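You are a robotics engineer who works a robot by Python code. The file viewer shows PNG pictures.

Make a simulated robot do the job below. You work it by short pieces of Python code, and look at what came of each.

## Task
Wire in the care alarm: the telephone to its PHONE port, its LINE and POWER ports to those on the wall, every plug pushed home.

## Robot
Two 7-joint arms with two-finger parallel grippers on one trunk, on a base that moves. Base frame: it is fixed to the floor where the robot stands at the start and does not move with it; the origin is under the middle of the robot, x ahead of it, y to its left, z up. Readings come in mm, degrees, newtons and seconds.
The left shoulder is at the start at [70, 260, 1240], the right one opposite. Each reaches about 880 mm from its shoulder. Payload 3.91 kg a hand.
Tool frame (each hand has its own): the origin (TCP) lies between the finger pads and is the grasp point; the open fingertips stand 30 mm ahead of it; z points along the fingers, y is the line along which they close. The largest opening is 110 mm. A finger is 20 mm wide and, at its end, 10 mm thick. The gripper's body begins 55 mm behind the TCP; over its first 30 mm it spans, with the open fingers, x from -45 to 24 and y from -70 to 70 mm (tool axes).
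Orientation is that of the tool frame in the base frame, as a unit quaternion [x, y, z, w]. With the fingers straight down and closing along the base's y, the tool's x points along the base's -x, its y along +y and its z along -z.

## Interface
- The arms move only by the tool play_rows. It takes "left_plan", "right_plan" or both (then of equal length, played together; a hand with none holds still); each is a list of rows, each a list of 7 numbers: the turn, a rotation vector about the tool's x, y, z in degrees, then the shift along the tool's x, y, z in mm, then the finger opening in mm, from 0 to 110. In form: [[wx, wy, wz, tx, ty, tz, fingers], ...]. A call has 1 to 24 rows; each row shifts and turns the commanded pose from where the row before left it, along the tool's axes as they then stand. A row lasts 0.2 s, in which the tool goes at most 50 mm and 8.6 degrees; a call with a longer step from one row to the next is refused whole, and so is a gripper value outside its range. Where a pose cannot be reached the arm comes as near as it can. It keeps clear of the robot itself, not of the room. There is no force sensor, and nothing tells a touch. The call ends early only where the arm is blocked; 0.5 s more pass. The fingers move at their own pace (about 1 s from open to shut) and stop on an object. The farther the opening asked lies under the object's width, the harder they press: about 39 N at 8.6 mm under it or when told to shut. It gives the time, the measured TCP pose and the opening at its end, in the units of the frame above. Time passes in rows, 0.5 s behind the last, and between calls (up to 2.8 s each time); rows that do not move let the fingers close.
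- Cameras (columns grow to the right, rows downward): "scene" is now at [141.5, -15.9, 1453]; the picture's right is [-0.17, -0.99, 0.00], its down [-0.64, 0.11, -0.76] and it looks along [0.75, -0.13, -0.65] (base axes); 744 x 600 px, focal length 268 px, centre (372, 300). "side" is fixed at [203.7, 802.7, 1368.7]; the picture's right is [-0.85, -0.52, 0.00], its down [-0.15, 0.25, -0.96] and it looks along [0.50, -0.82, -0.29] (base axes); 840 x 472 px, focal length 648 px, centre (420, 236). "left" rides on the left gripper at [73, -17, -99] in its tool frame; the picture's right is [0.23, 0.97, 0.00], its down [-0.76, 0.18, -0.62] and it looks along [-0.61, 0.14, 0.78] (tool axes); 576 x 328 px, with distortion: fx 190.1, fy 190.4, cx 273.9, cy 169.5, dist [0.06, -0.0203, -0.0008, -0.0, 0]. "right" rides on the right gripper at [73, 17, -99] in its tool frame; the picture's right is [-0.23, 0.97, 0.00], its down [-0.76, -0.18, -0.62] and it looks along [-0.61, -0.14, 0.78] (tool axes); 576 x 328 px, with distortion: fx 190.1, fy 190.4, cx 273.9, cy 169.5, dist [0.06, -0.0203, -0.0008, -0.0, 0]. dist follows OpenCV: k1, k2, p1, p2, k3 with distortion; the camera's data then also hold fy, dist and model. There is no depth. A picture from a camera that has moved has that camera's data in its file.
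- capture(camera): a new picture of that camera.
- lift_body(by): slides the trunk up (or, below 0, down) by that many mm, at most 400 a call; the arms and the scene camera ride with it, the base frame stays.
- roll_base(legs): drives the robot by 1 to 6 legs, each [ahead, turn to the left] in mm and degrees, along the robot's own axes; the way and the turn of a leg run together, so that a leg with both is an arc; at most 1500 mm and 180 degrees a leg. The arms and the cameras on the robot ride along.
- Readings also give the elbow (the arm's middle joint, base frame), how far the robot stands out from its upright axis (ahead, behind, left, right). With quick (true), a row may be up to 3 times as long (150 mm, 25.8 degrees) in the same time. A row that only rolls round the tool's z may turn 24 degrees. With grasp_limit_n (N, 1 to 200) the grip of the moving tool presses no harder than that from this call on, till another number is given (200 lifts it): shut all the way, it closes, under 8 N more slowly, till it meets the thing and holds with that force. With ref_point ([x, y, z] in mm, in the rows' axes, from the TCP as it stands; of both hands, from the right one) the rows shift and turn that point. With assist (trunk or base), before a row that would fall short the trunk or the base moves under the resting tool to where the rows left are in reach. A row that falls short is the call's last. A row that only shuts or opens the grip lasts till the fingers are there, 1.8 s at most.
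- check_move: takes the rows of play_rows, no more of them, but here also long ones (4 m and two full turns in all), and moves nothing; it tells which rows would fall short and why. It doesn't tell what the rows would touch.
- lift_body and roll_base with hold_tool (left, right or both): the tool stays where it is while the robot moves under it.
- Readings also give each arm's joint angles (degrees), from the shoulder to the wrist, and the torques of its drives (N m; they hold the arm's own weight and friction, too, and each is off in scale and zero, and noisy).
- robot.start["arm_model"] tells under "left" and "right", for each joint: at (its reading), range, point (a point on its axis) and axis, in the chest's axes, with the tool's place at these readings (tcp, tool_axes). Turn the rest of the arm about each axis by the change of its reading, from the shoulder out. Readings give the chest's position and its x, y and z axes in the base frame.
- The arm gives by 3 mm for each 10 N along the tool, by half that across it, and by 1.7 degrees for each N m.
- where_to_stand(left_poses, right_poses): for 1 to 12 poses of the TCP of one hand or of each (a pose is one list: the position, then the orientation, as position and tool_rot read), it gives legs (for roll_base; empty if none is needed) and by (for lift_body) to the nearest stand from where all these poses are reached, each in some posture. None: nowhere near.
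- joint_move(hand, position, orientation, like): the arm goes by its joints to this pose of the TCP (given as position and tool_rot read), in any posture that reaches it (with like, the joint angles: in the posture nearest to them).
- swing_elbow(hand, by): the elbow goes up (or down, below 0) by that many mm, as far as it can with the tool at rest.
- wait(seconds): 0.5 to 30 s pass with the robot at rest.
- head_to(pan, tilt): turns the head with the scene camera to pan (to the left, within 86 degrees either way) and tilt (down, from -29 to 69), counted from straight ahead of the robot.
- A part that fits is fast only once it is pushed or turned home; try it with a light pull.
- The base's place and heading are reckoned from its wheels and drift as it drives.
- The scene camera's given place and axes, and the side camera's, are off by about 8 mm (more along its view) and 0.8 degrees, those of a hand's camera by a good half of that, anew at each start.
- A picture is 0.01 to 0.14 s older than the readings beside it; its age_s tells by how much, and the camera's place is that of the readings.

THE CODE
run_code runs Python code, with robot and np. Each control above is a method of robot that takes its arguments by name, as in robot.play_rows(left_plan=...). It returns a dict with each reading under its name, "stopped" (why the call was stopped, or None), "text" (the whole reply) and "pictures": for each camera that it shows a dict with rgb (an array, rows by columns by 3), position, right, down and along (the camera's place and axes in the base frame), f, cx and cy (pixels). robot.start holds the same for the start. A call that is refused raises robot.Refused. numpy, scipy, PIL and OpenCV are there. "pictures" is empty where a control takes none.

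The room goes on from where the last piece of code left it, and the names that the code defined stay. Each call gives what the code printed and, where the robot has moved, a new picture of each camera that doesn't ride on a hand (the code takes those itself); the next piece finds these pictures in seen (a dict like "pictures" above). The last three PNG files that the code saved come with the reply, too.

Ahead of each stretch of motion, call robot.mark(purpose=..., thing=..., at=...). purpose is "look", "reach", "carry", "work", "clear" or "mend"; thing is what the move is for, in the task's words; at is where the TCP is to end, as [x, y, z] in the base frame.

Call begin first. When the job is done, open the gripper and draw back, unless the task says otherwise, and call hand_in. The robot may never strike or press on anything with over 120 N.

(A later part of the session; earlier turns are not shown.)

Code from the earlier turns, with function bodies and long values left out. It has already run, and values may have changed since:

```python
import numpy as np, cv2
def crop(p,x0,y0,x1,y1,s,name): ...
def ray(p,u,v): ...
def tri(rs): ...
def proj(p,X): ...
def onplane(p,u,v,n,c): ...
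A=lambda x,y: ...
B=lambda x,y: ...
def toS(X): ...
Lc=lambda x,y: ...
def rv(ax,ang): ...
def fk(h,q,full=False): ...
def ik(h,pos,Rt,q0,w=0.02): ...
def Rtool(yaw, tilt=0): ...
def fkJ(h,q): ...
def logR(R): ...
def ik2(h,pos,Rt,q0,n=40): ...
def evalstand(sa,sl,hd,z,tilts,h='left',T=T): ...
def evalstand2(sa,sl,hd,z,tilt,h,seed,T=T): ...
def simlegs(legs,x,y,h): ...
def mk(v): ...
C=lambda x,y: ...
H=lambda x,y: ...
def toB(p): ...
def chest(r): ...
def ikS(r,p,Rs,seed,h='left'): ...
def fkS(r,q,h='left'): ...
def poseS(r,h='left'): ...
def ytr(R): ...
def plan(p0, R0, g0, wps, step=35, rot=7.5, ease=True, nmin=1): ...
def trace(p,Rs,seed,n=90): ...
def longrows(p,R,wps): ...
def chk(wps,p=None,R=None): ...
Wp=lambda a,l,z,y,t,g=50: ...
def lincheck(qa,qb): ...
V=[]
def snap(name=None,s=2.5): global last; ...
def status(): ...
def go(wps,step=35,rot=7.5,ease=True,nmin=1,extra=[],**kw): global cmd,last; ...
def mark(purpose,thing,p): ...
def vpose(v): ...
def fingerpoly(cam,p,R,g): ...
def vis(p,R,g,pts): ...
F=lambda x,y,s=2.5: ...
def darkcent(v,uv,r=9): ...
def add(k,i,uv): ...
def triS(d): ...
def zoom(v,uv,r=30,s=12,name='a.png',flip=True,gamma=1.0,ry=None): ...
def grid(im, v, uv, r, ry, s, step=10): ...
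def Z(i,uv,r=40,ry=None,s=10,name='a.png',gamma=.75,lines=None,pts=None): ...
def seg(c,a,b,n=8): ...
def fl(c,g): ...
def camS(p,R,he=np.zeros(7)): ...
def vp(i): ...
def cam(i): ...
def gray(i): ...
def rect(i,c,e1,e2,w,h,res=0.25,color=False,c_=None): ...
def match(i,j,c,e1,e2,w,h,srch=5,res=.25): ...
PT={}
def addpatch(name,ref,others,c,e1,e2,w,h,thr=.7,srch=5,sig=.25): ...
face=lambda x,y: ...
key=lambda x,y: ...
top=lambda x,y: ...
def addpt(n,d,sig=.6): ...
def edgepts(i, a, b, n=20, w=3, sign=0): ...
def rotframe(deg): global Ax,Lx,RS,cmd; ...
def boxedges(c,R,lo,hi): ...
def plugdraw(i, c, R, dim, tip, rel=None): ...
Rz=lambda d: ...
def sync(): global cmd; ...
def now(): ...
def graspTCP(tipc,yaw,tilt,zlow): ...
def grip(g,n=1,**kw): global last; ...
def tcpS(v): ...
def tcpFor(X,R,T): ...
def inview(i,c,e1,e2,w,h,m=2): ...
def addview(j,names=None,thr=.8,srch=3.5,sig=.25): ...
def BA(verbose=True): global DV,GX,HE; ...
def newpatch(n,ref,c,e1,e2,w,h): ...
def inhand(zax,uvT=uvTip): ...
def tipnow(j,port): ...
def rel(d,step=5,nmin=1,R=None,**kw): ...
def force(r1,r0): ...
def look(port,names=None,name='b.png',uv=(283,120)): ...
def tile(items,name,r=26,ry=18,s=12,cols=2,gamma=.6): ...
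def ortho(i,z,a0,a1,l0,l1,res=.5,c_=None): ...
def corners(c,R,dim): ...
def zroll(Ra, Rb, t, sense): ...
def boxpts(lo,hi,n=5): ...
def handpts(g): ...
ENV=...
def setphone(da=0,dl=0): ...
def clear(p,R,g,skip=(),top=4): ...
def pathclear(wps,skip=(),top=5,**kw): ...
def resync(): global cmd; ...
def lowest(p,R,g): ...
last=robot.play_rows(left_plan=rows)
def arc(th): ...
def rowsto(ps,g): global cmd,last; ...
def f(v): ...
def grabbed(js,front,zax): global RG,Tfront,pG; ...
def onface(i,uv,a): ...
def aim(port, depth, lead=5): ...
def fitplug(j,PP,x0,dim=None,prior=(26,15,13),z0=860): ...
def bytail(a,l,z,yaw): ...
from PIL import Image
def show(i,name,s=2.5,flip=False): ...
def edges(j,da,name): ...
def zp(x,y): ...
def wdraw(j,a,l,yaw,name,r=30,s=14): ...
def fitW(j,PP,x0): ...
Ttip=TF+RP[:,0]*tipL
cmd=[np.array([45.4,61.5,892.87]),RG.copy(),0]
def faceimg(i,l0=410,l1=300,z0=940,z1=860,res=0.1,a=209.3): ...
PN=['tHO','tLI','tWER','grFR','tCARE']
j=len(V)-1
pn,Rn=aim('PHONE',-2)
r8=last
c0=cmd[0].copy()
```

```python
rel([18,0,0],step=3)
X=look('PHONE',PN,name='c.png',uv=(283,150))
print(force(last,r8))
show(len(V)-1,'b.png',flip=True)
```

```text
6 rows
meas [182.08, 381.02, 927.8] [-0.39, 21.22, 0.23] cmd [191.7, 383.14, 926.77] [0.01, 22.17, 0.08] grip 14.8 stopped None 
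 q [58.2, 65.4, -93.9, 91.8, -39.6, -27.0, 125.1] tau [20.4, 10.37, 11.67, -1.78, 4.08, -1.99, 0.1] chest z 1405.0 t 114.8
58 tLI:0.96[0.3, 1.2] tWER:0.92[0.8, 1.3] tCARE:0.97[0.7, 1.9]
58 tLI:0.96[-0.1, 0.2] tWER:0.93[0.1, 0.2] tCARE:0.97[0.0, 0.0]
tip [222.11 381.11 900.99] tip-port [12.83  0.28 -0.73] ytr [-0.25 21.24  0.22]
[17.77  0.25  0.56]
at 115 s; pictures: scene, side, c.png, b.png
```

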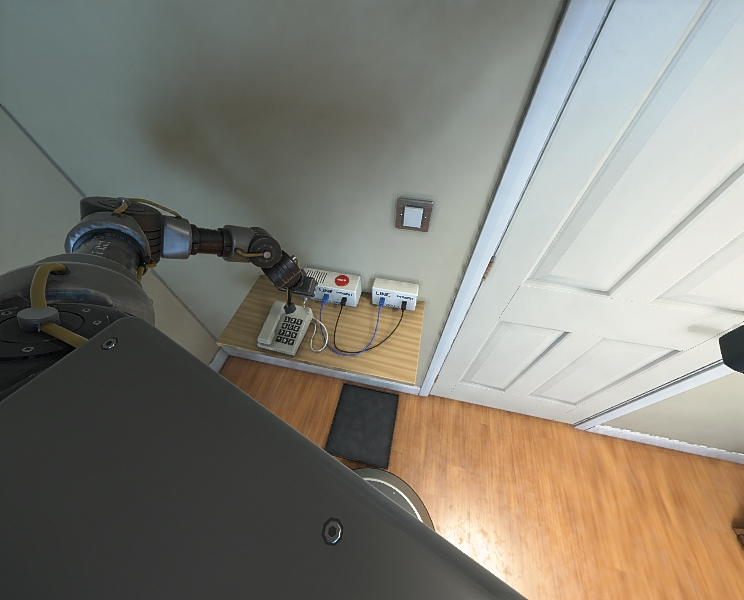

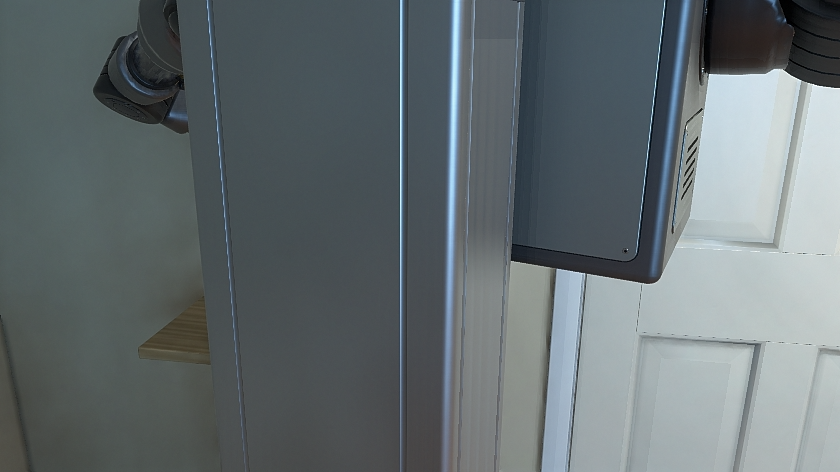

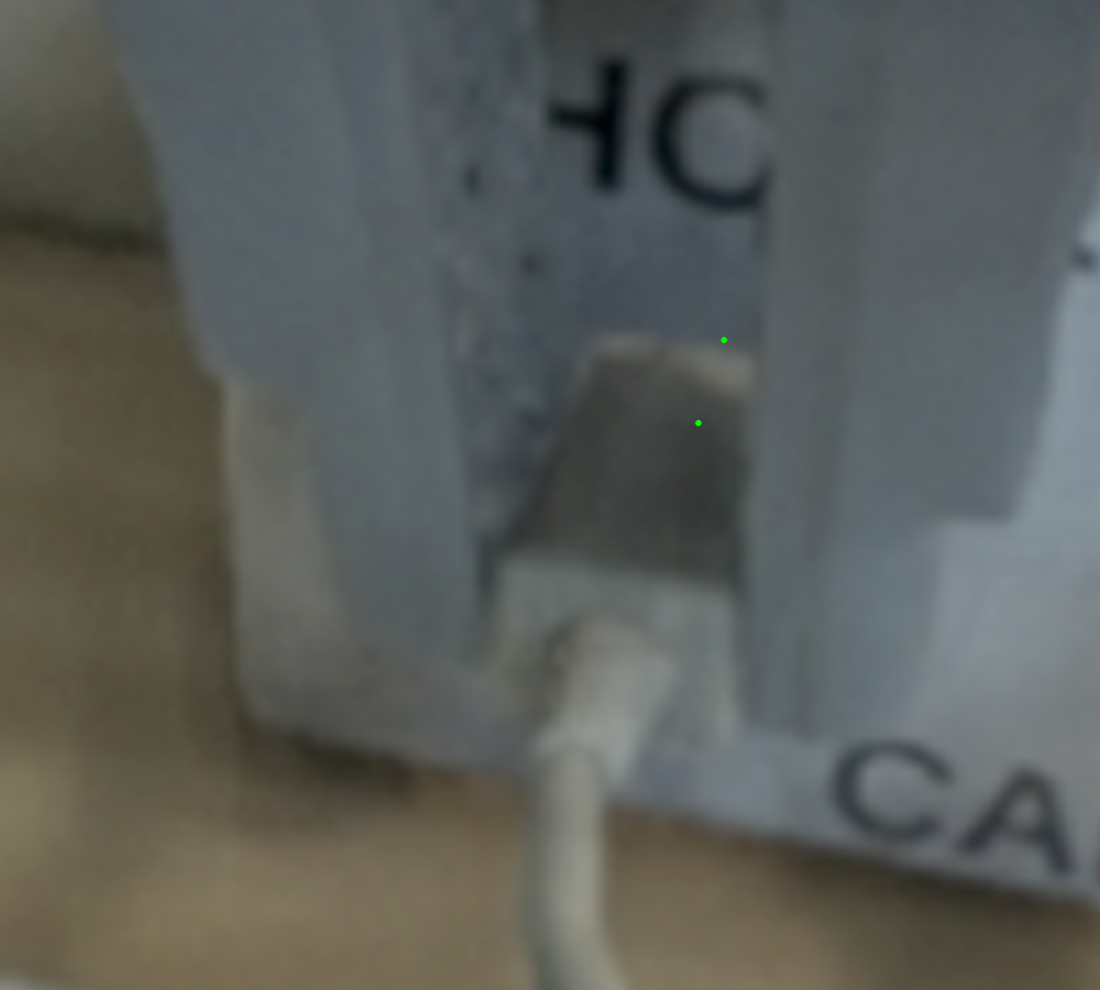

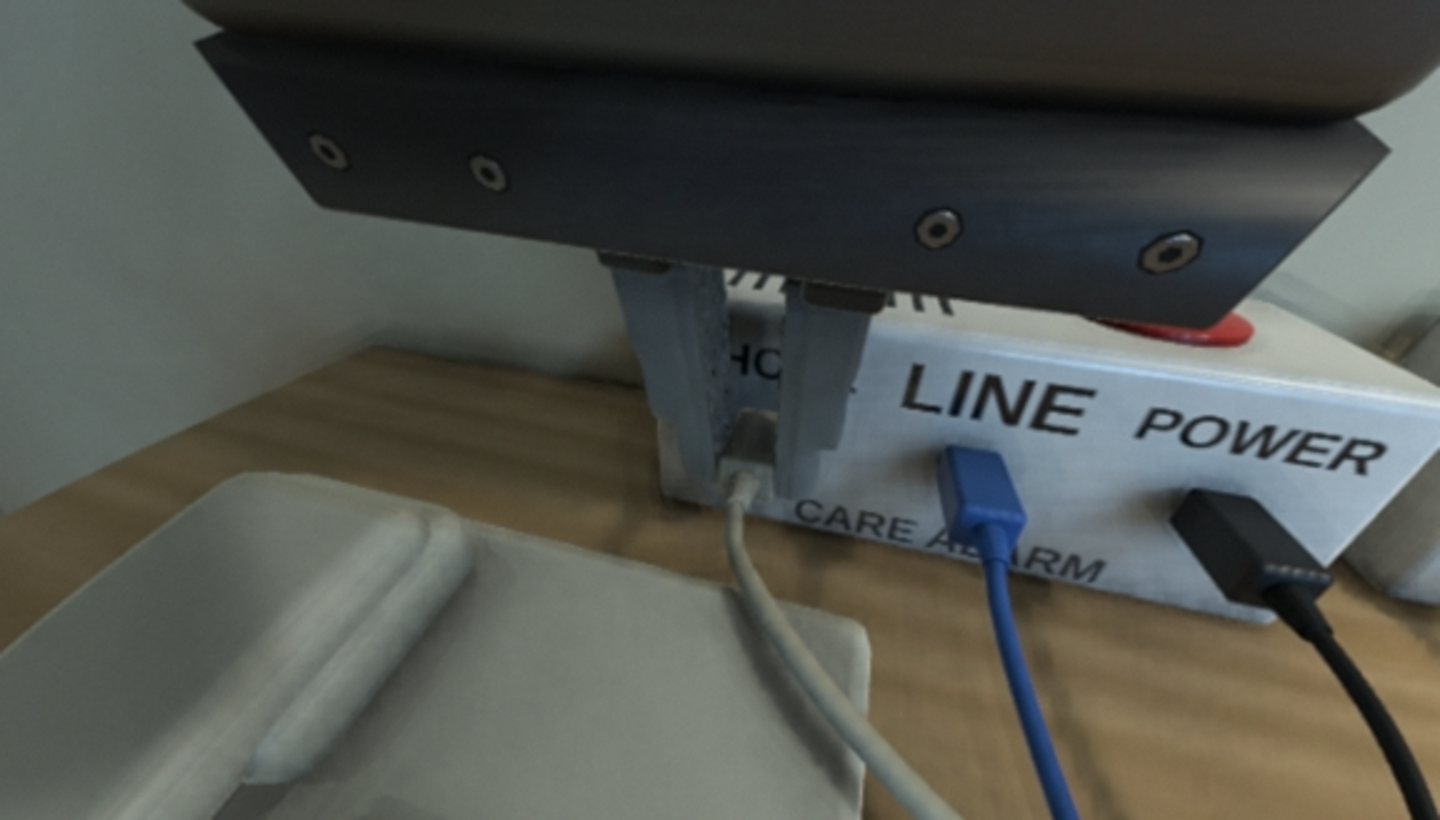

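```python
for i,pt in ((34,'WLINE'),(58,'PHONE')):
    p,R=vp(i); print(i,np.round(p+R@Ttip-PT[pt],2))
mark('work',"telephone's plug in the alarm PHONE port: light pull",cmd[0]+[-13.8,0,0])
rel([-13.8,0,0],step=4)
X=look('PHONE',PN,name='c.png',uv=(283,150))
print(force(last,r8))
for i,pt in ((35,'WLINE'),(59,'PHONE')):
    p,R=vp(i); print(i,np.round(p+R@Ttip-PT[pt],2))
```

```text
34 [12.87 -0.3  -1.11]
58 [12.83  0.28 -0.73]
4 rows
meas [184.01, 381.91, 927.1] [0.11, 22.46, -0.0] cmd [177.9, 383.14, 926.77] [0.01, 22.17, 0.08] grip 14.8 stopped None 
 q [57.2, 66.5, -93.7, 93.8, -37.7, -28.8, 125.2] tau [10.25, 10.16, 4.27, 3.79, 0.28, 0.57, 0.02] chest z 1403.9 t 115.9
59 tLI:0.96[-1.2, -0.3] tWER:0.92[-1.8, -0.2] tCARE:0.96[-1.2, -1.0]
59 tLI:0.96[-0.0, 0.1] tWER:0.92[-0.1, 0.2] tCARE:0.96[0.0, -0.1]
tip [222.27 381.18 901.24] tip-port [12.96  0.31 -0.53] ytr [ 0.08 22.48 -0.01]
[-1.98 -1.21 -0.14]
35 [12.81 -0.33 -1.  ]
59 [12.96  0.31 -0.53]
at 116 s; pictures: scene, side, c.png
```

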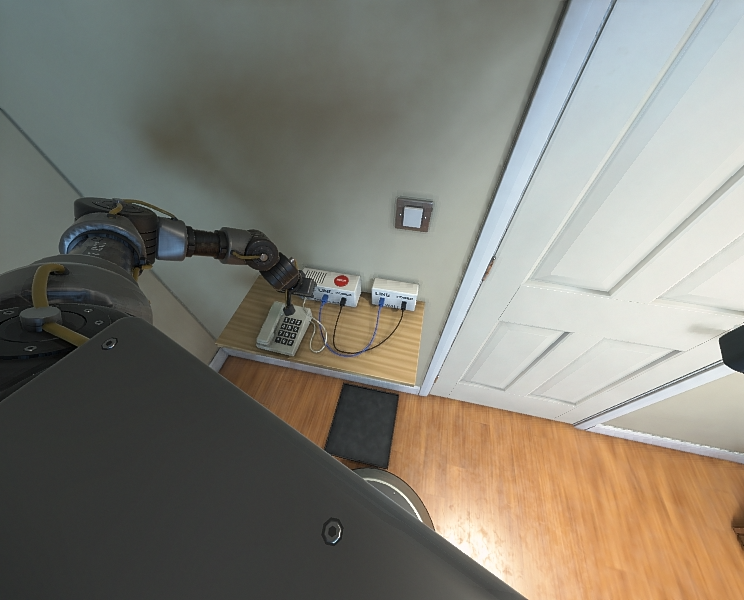

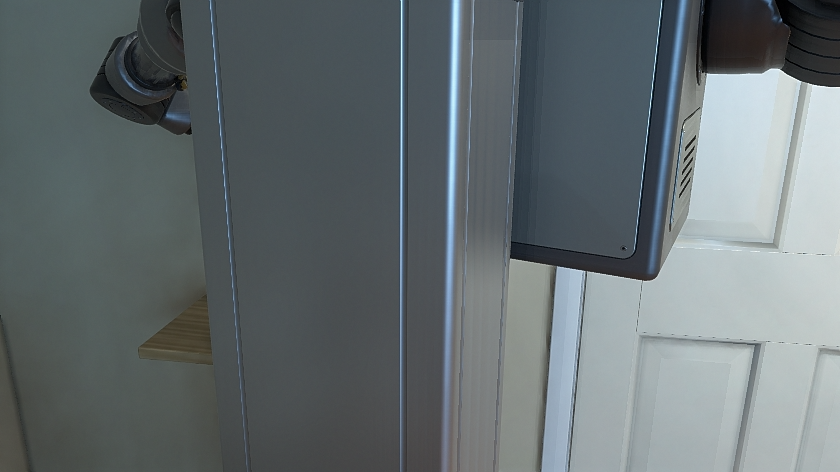

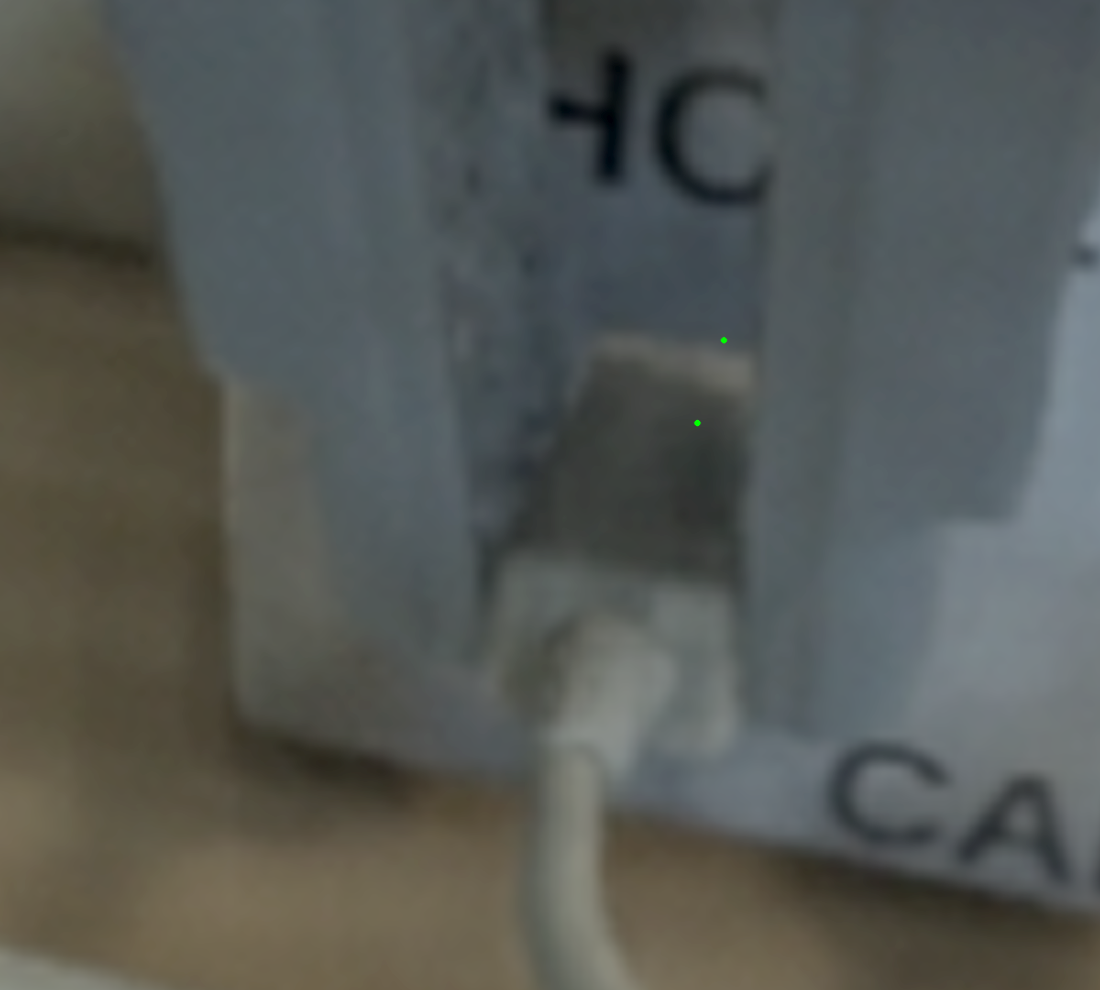

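```python
Rf=cmd[1].copy()
pEnd=np.array([70,360,1050.])
mark('clear',"telephone's plug; draw the hand back",pEnd)
c1=cmd[0]+[3.6,0,0]
w=[(c1+[-8,0,22],Rf,28),(c1+[-25,0,52],Rf,36),(np.array([115,372,1020.]),Rf,55),(pEnd,Rf,70)]
ENV['plugPh']=([172,373,895],[209,389,909])
go([(c1,Rf,28)],step=4,extra=[[0,0,0,0,0,0,28]])
print(last['text'][:100] if False else '', pathclear(w,top=5))
rows=plan(*cmd,w,step=24)
rows=rows[0] if isinstance(rows,tuple) else rows
ck=robot.check_move(left_plan=[list(map(float,r)) for r in rows])['text']; print(ck[:300])
assert 'every row' in ck
go(w,step=24)
X=look('PHONE',['tONE','tLI','tWER','grF','grFR','grFL','tCARE','tHO','help'],name='c.png',uv=(283,150))
show(len(V)-1,'b.png',flip=True)
crop(robot.capture(camera='scene')['pictures']['scene'],205,255,435,395,6,'a.png')
```

```text
2 rows
meas [184.09, 382.41, 926.8] [-0.03, 22.08, -0.24] cmd [181.5, 383.14, 926.77] [0.01, 22.17, 0.08] grip 27.6 stopped None 
 q [57.4, 66.2, -93.6, 93.2, -38.2, -28.0, 125.2] tau [13.04, 10.48, 6.02, 2.6, 0.83, -0.05, 0.15] chest z 1405.3 t 116.8
 [(3.8, ('f-1', 'plugPh')), (8.2, ('f+1', 'plugPh')), (9.9, ('f+1', 'alarm')), (9.9, ('f-1', 'alarm')), (22.8, ('f+1', 'hs6'))]
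every row is in reach
9 rows
meas [70.28, 360.4, 1051.4] [0.09, 22.27, -0.13] cmd [70.0, 360.0, 1050.0] [0.01, 22.17, 0.08] grip 69.5 stopped None 
 q [69.1, 78.0, -91.1, 130.8, -66.5, -37.7, 155.2] tau [9.18, 7.05, 5.83, 2.58, 0.5, -0.14, 0.04] chest z 1402.1 t 118.9
60 tONE:0.95[0.1, 0.4] tLI:0.96[0.1, 0.3] grF:0.97[0.2, 0.0] grFR:0.97[0.1, 0.6] grFL:0.94[-0.2, 0.3] tCARE:0.00 X tHO:0.85[0.3, 0.0]
60 tONE:0.95[-0.0, 0.2] tLI:0.96[0.0, 0.1] grF:0.97[0.1, -0.3] grFR:0.97[0.0, 0.3] grFL:0.94[-0.3, -0.1] tCARE:0.00 X tHO:0.85[0.2, -0.0]
tip [ 109.43  360.17 1025.45] tip-port [-99.87 -20.7  123.7 ] ytr [ 0.07 22.24 -0.1 ]
at 119 s; pictures: scene, side, c.png, b.png, a.png
```

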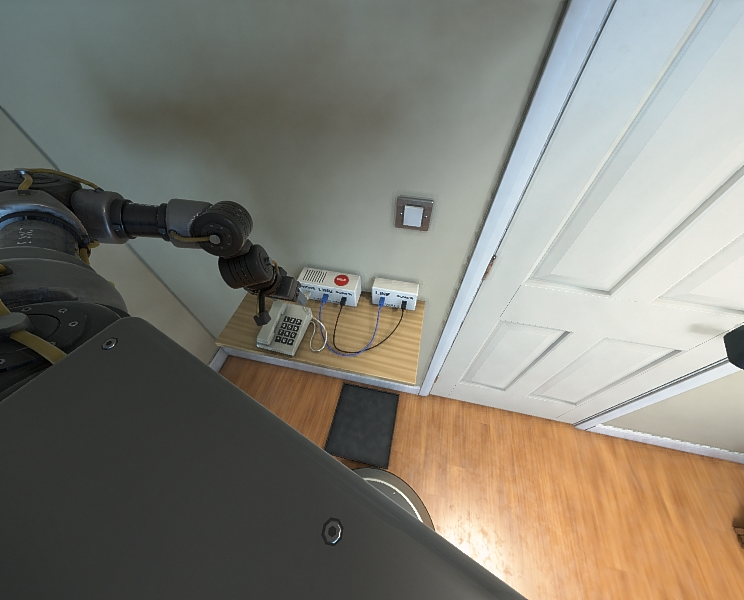

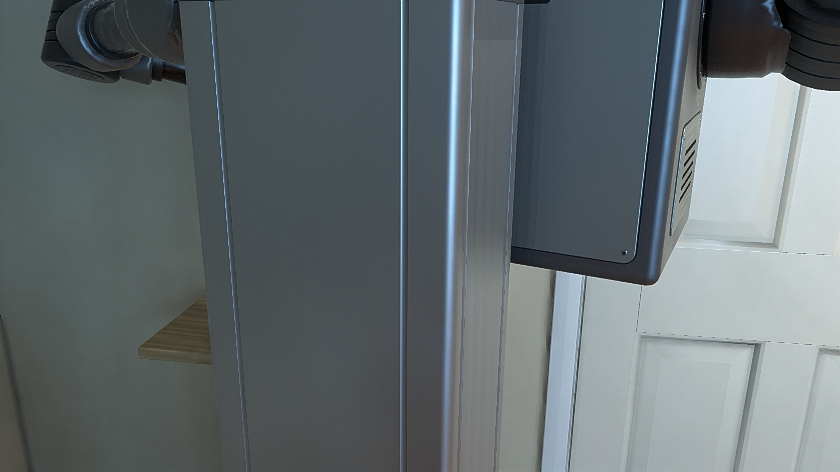

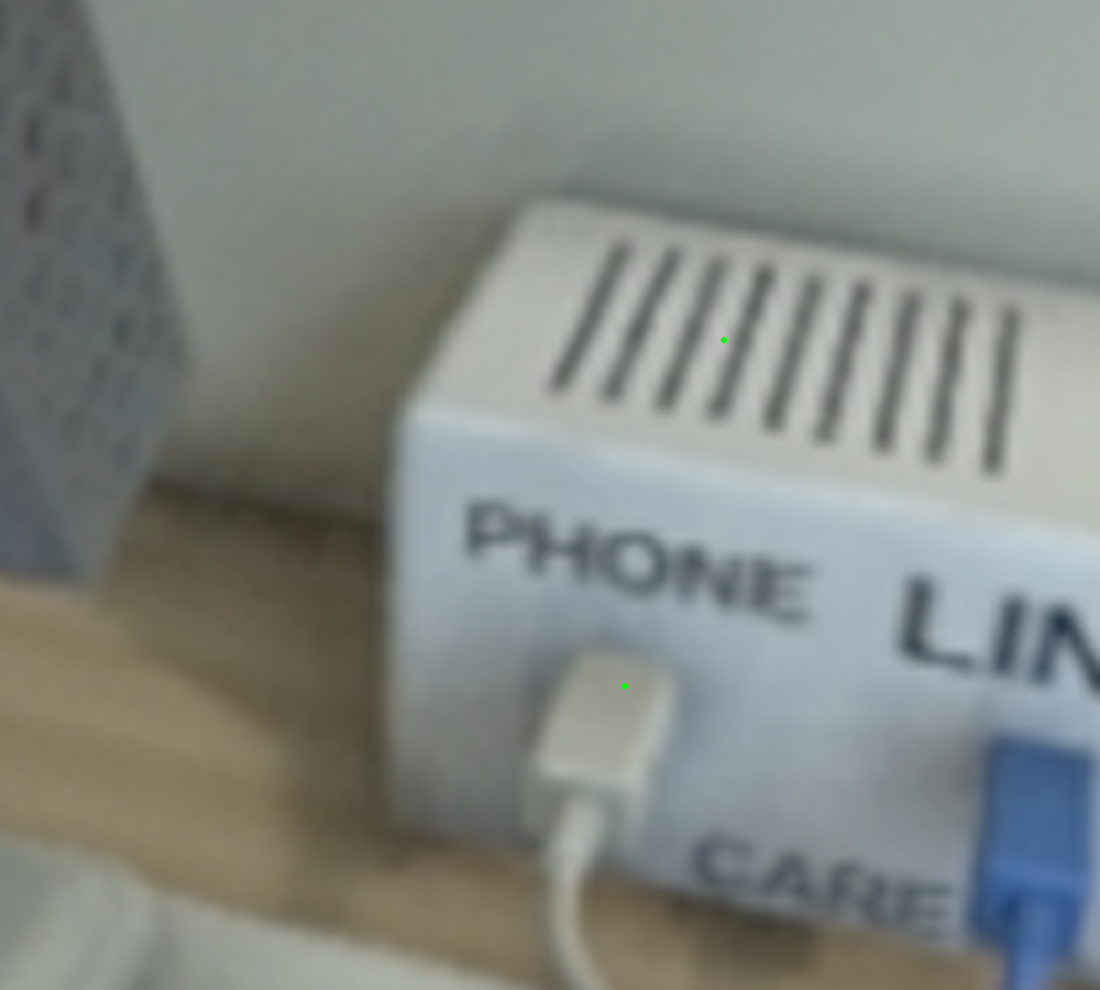

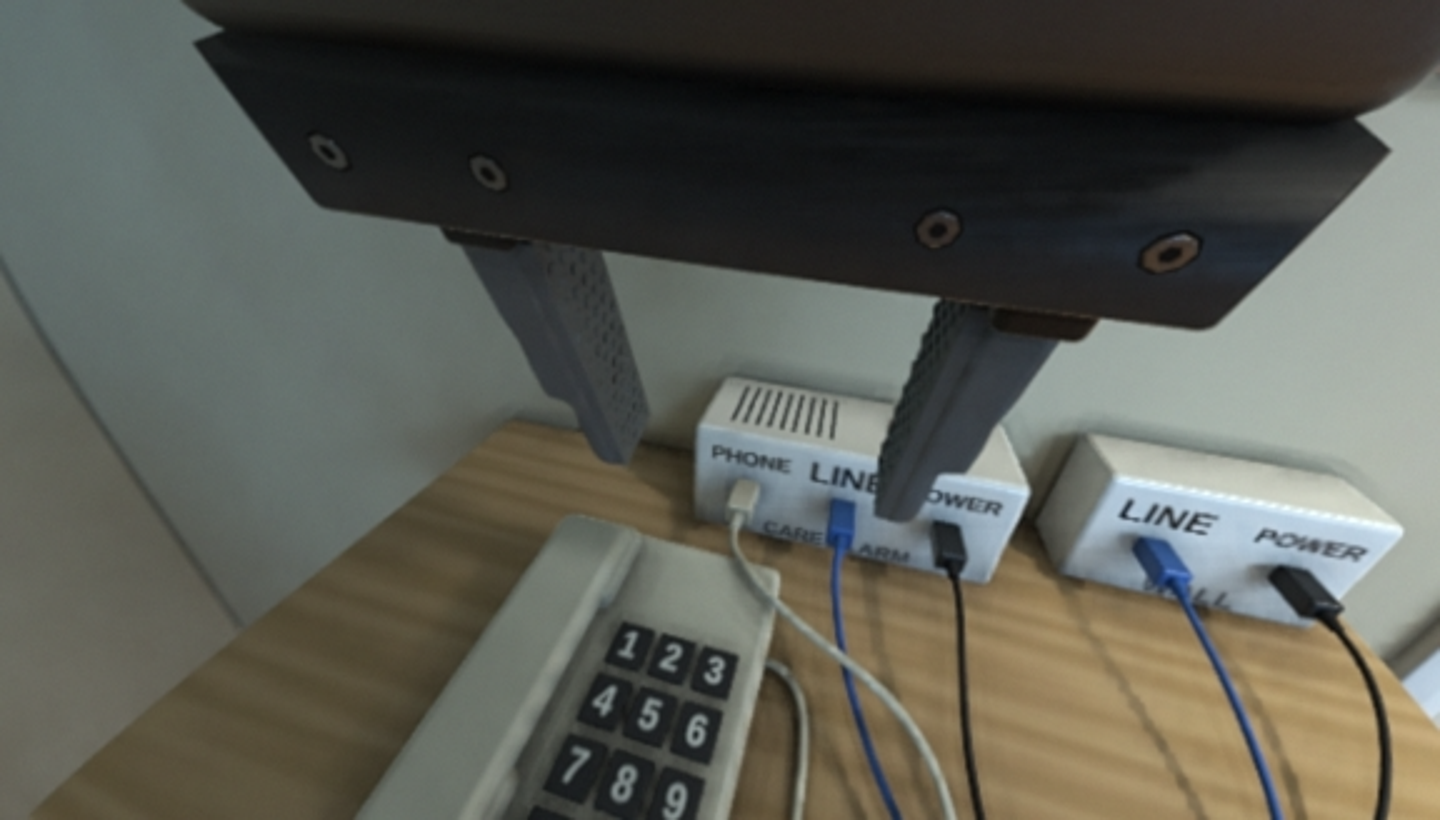

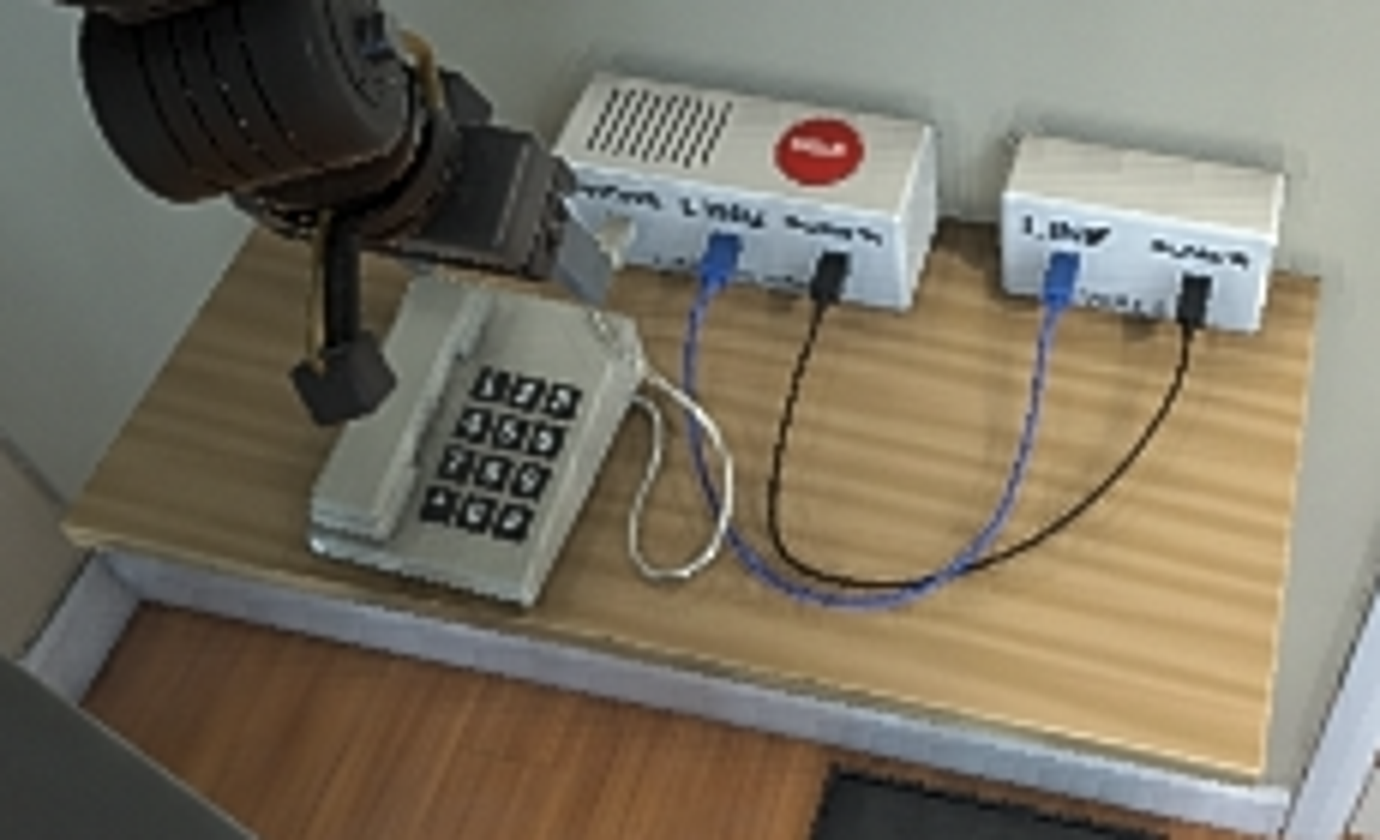

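```python
snap(); j=len(V)-1
try:
    addview(j,['tONE','tLI','grF','grFR','grFL','tWLINE','wO','tWPO']); BA(False)
except Exception as e: print(e)
tiles=[]
for pt in ('PHONE','LINE','POWER','WLINE','WPOWER'):
    L=plugdraw(j,PT[pt].copy(),Rz(0),(26,15,13),(0.01,12,8))
    u=np.ravel(proj(cam(j),PT[pt]+[-15,0,0]))
    Z(j,(u[0],u[1]),r=20,s=11,name='t.png',lines=L)
    tiles.append(np.array(Image.open('t.png').convert('RGB'))[:440,:440])
tiles.append(np.zeros_like(tiles[0]))
Image.fromarray(np.vstack([np.hstack(tiles[:3]),np.hstack(tiles[3:])])).save('a.png')
# telephone: keys 1 and 3 now versus before
for k,(x,y) in {'k1':(629,646),'k3':(716,672),'k9':(680,801)}.items():
    uv=F(x,y); X=onplane(cam(j),uv[0],uv[1],np.array([0,0,1.]),PT[k][2]); print(k,np.round(X-PT[k],1))
r=robot.capture(camera='scene'); crop(r['pictures']['scene'],370,170,460,250,8,'b.png')
```

```text
61 tONE:0.95[0.1, 0.4] tLI:0.96[0.1, 0.3] grF:0.97[0.2, -0.0] grFR:0.97[0.1, 0.4] grFL:0.93[-0.2, 0.2] tWLINE:0.97[-0.0, 0.1] wO:0.84[0.1, -0.0] tWPO:0.96[-0.1, -0.0]
k1 [-35.1   1.4   0. ]
k3 [-36.5   0.7   0. ]
k9 [-35.4   3.2   0. ]
at 119 s; pictures: t.png, a.png, b.png
```

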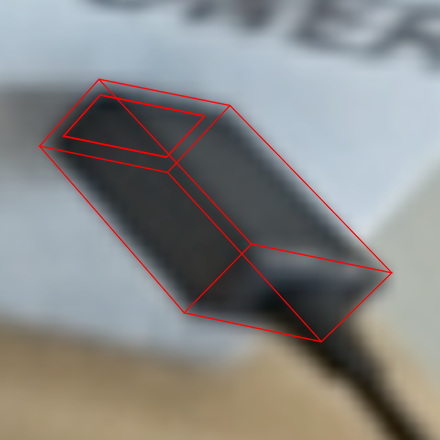

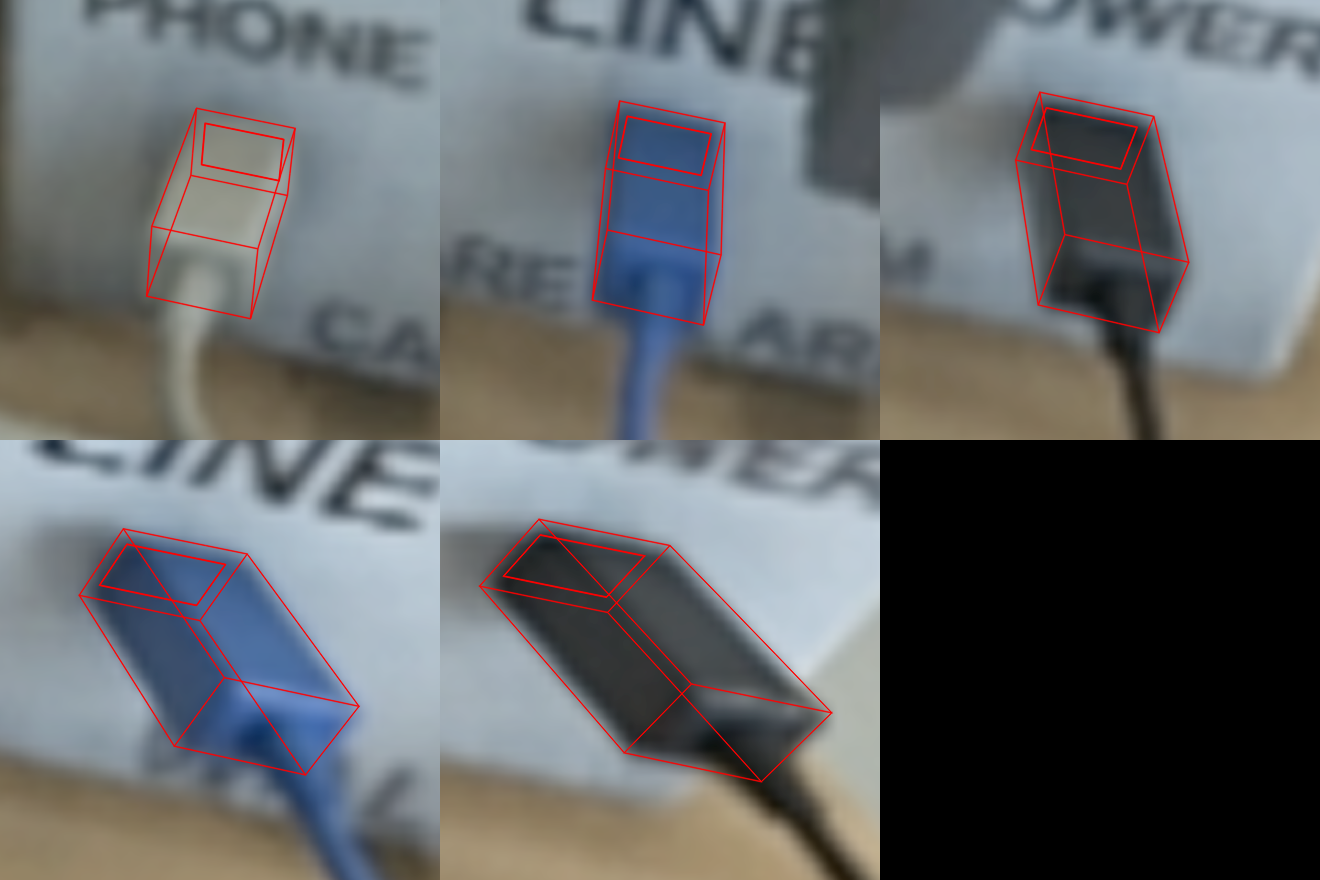

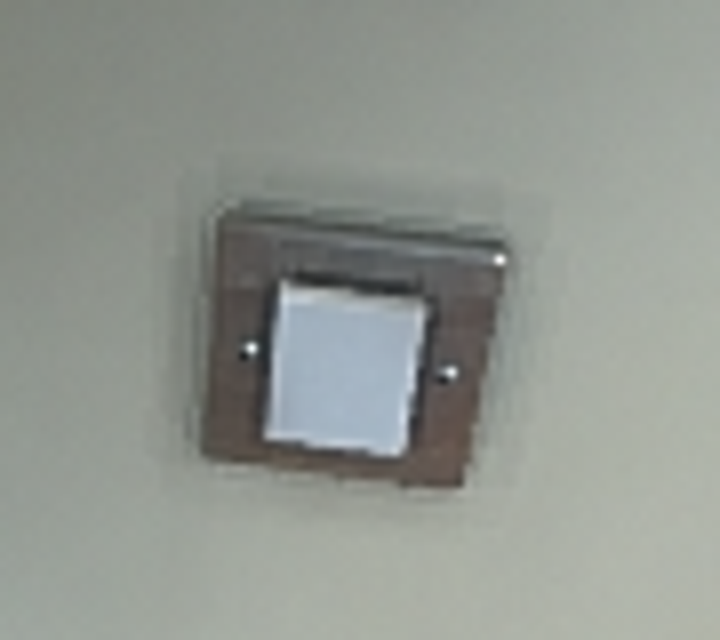

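Request:
hand_in()

```text
Handed in.
```

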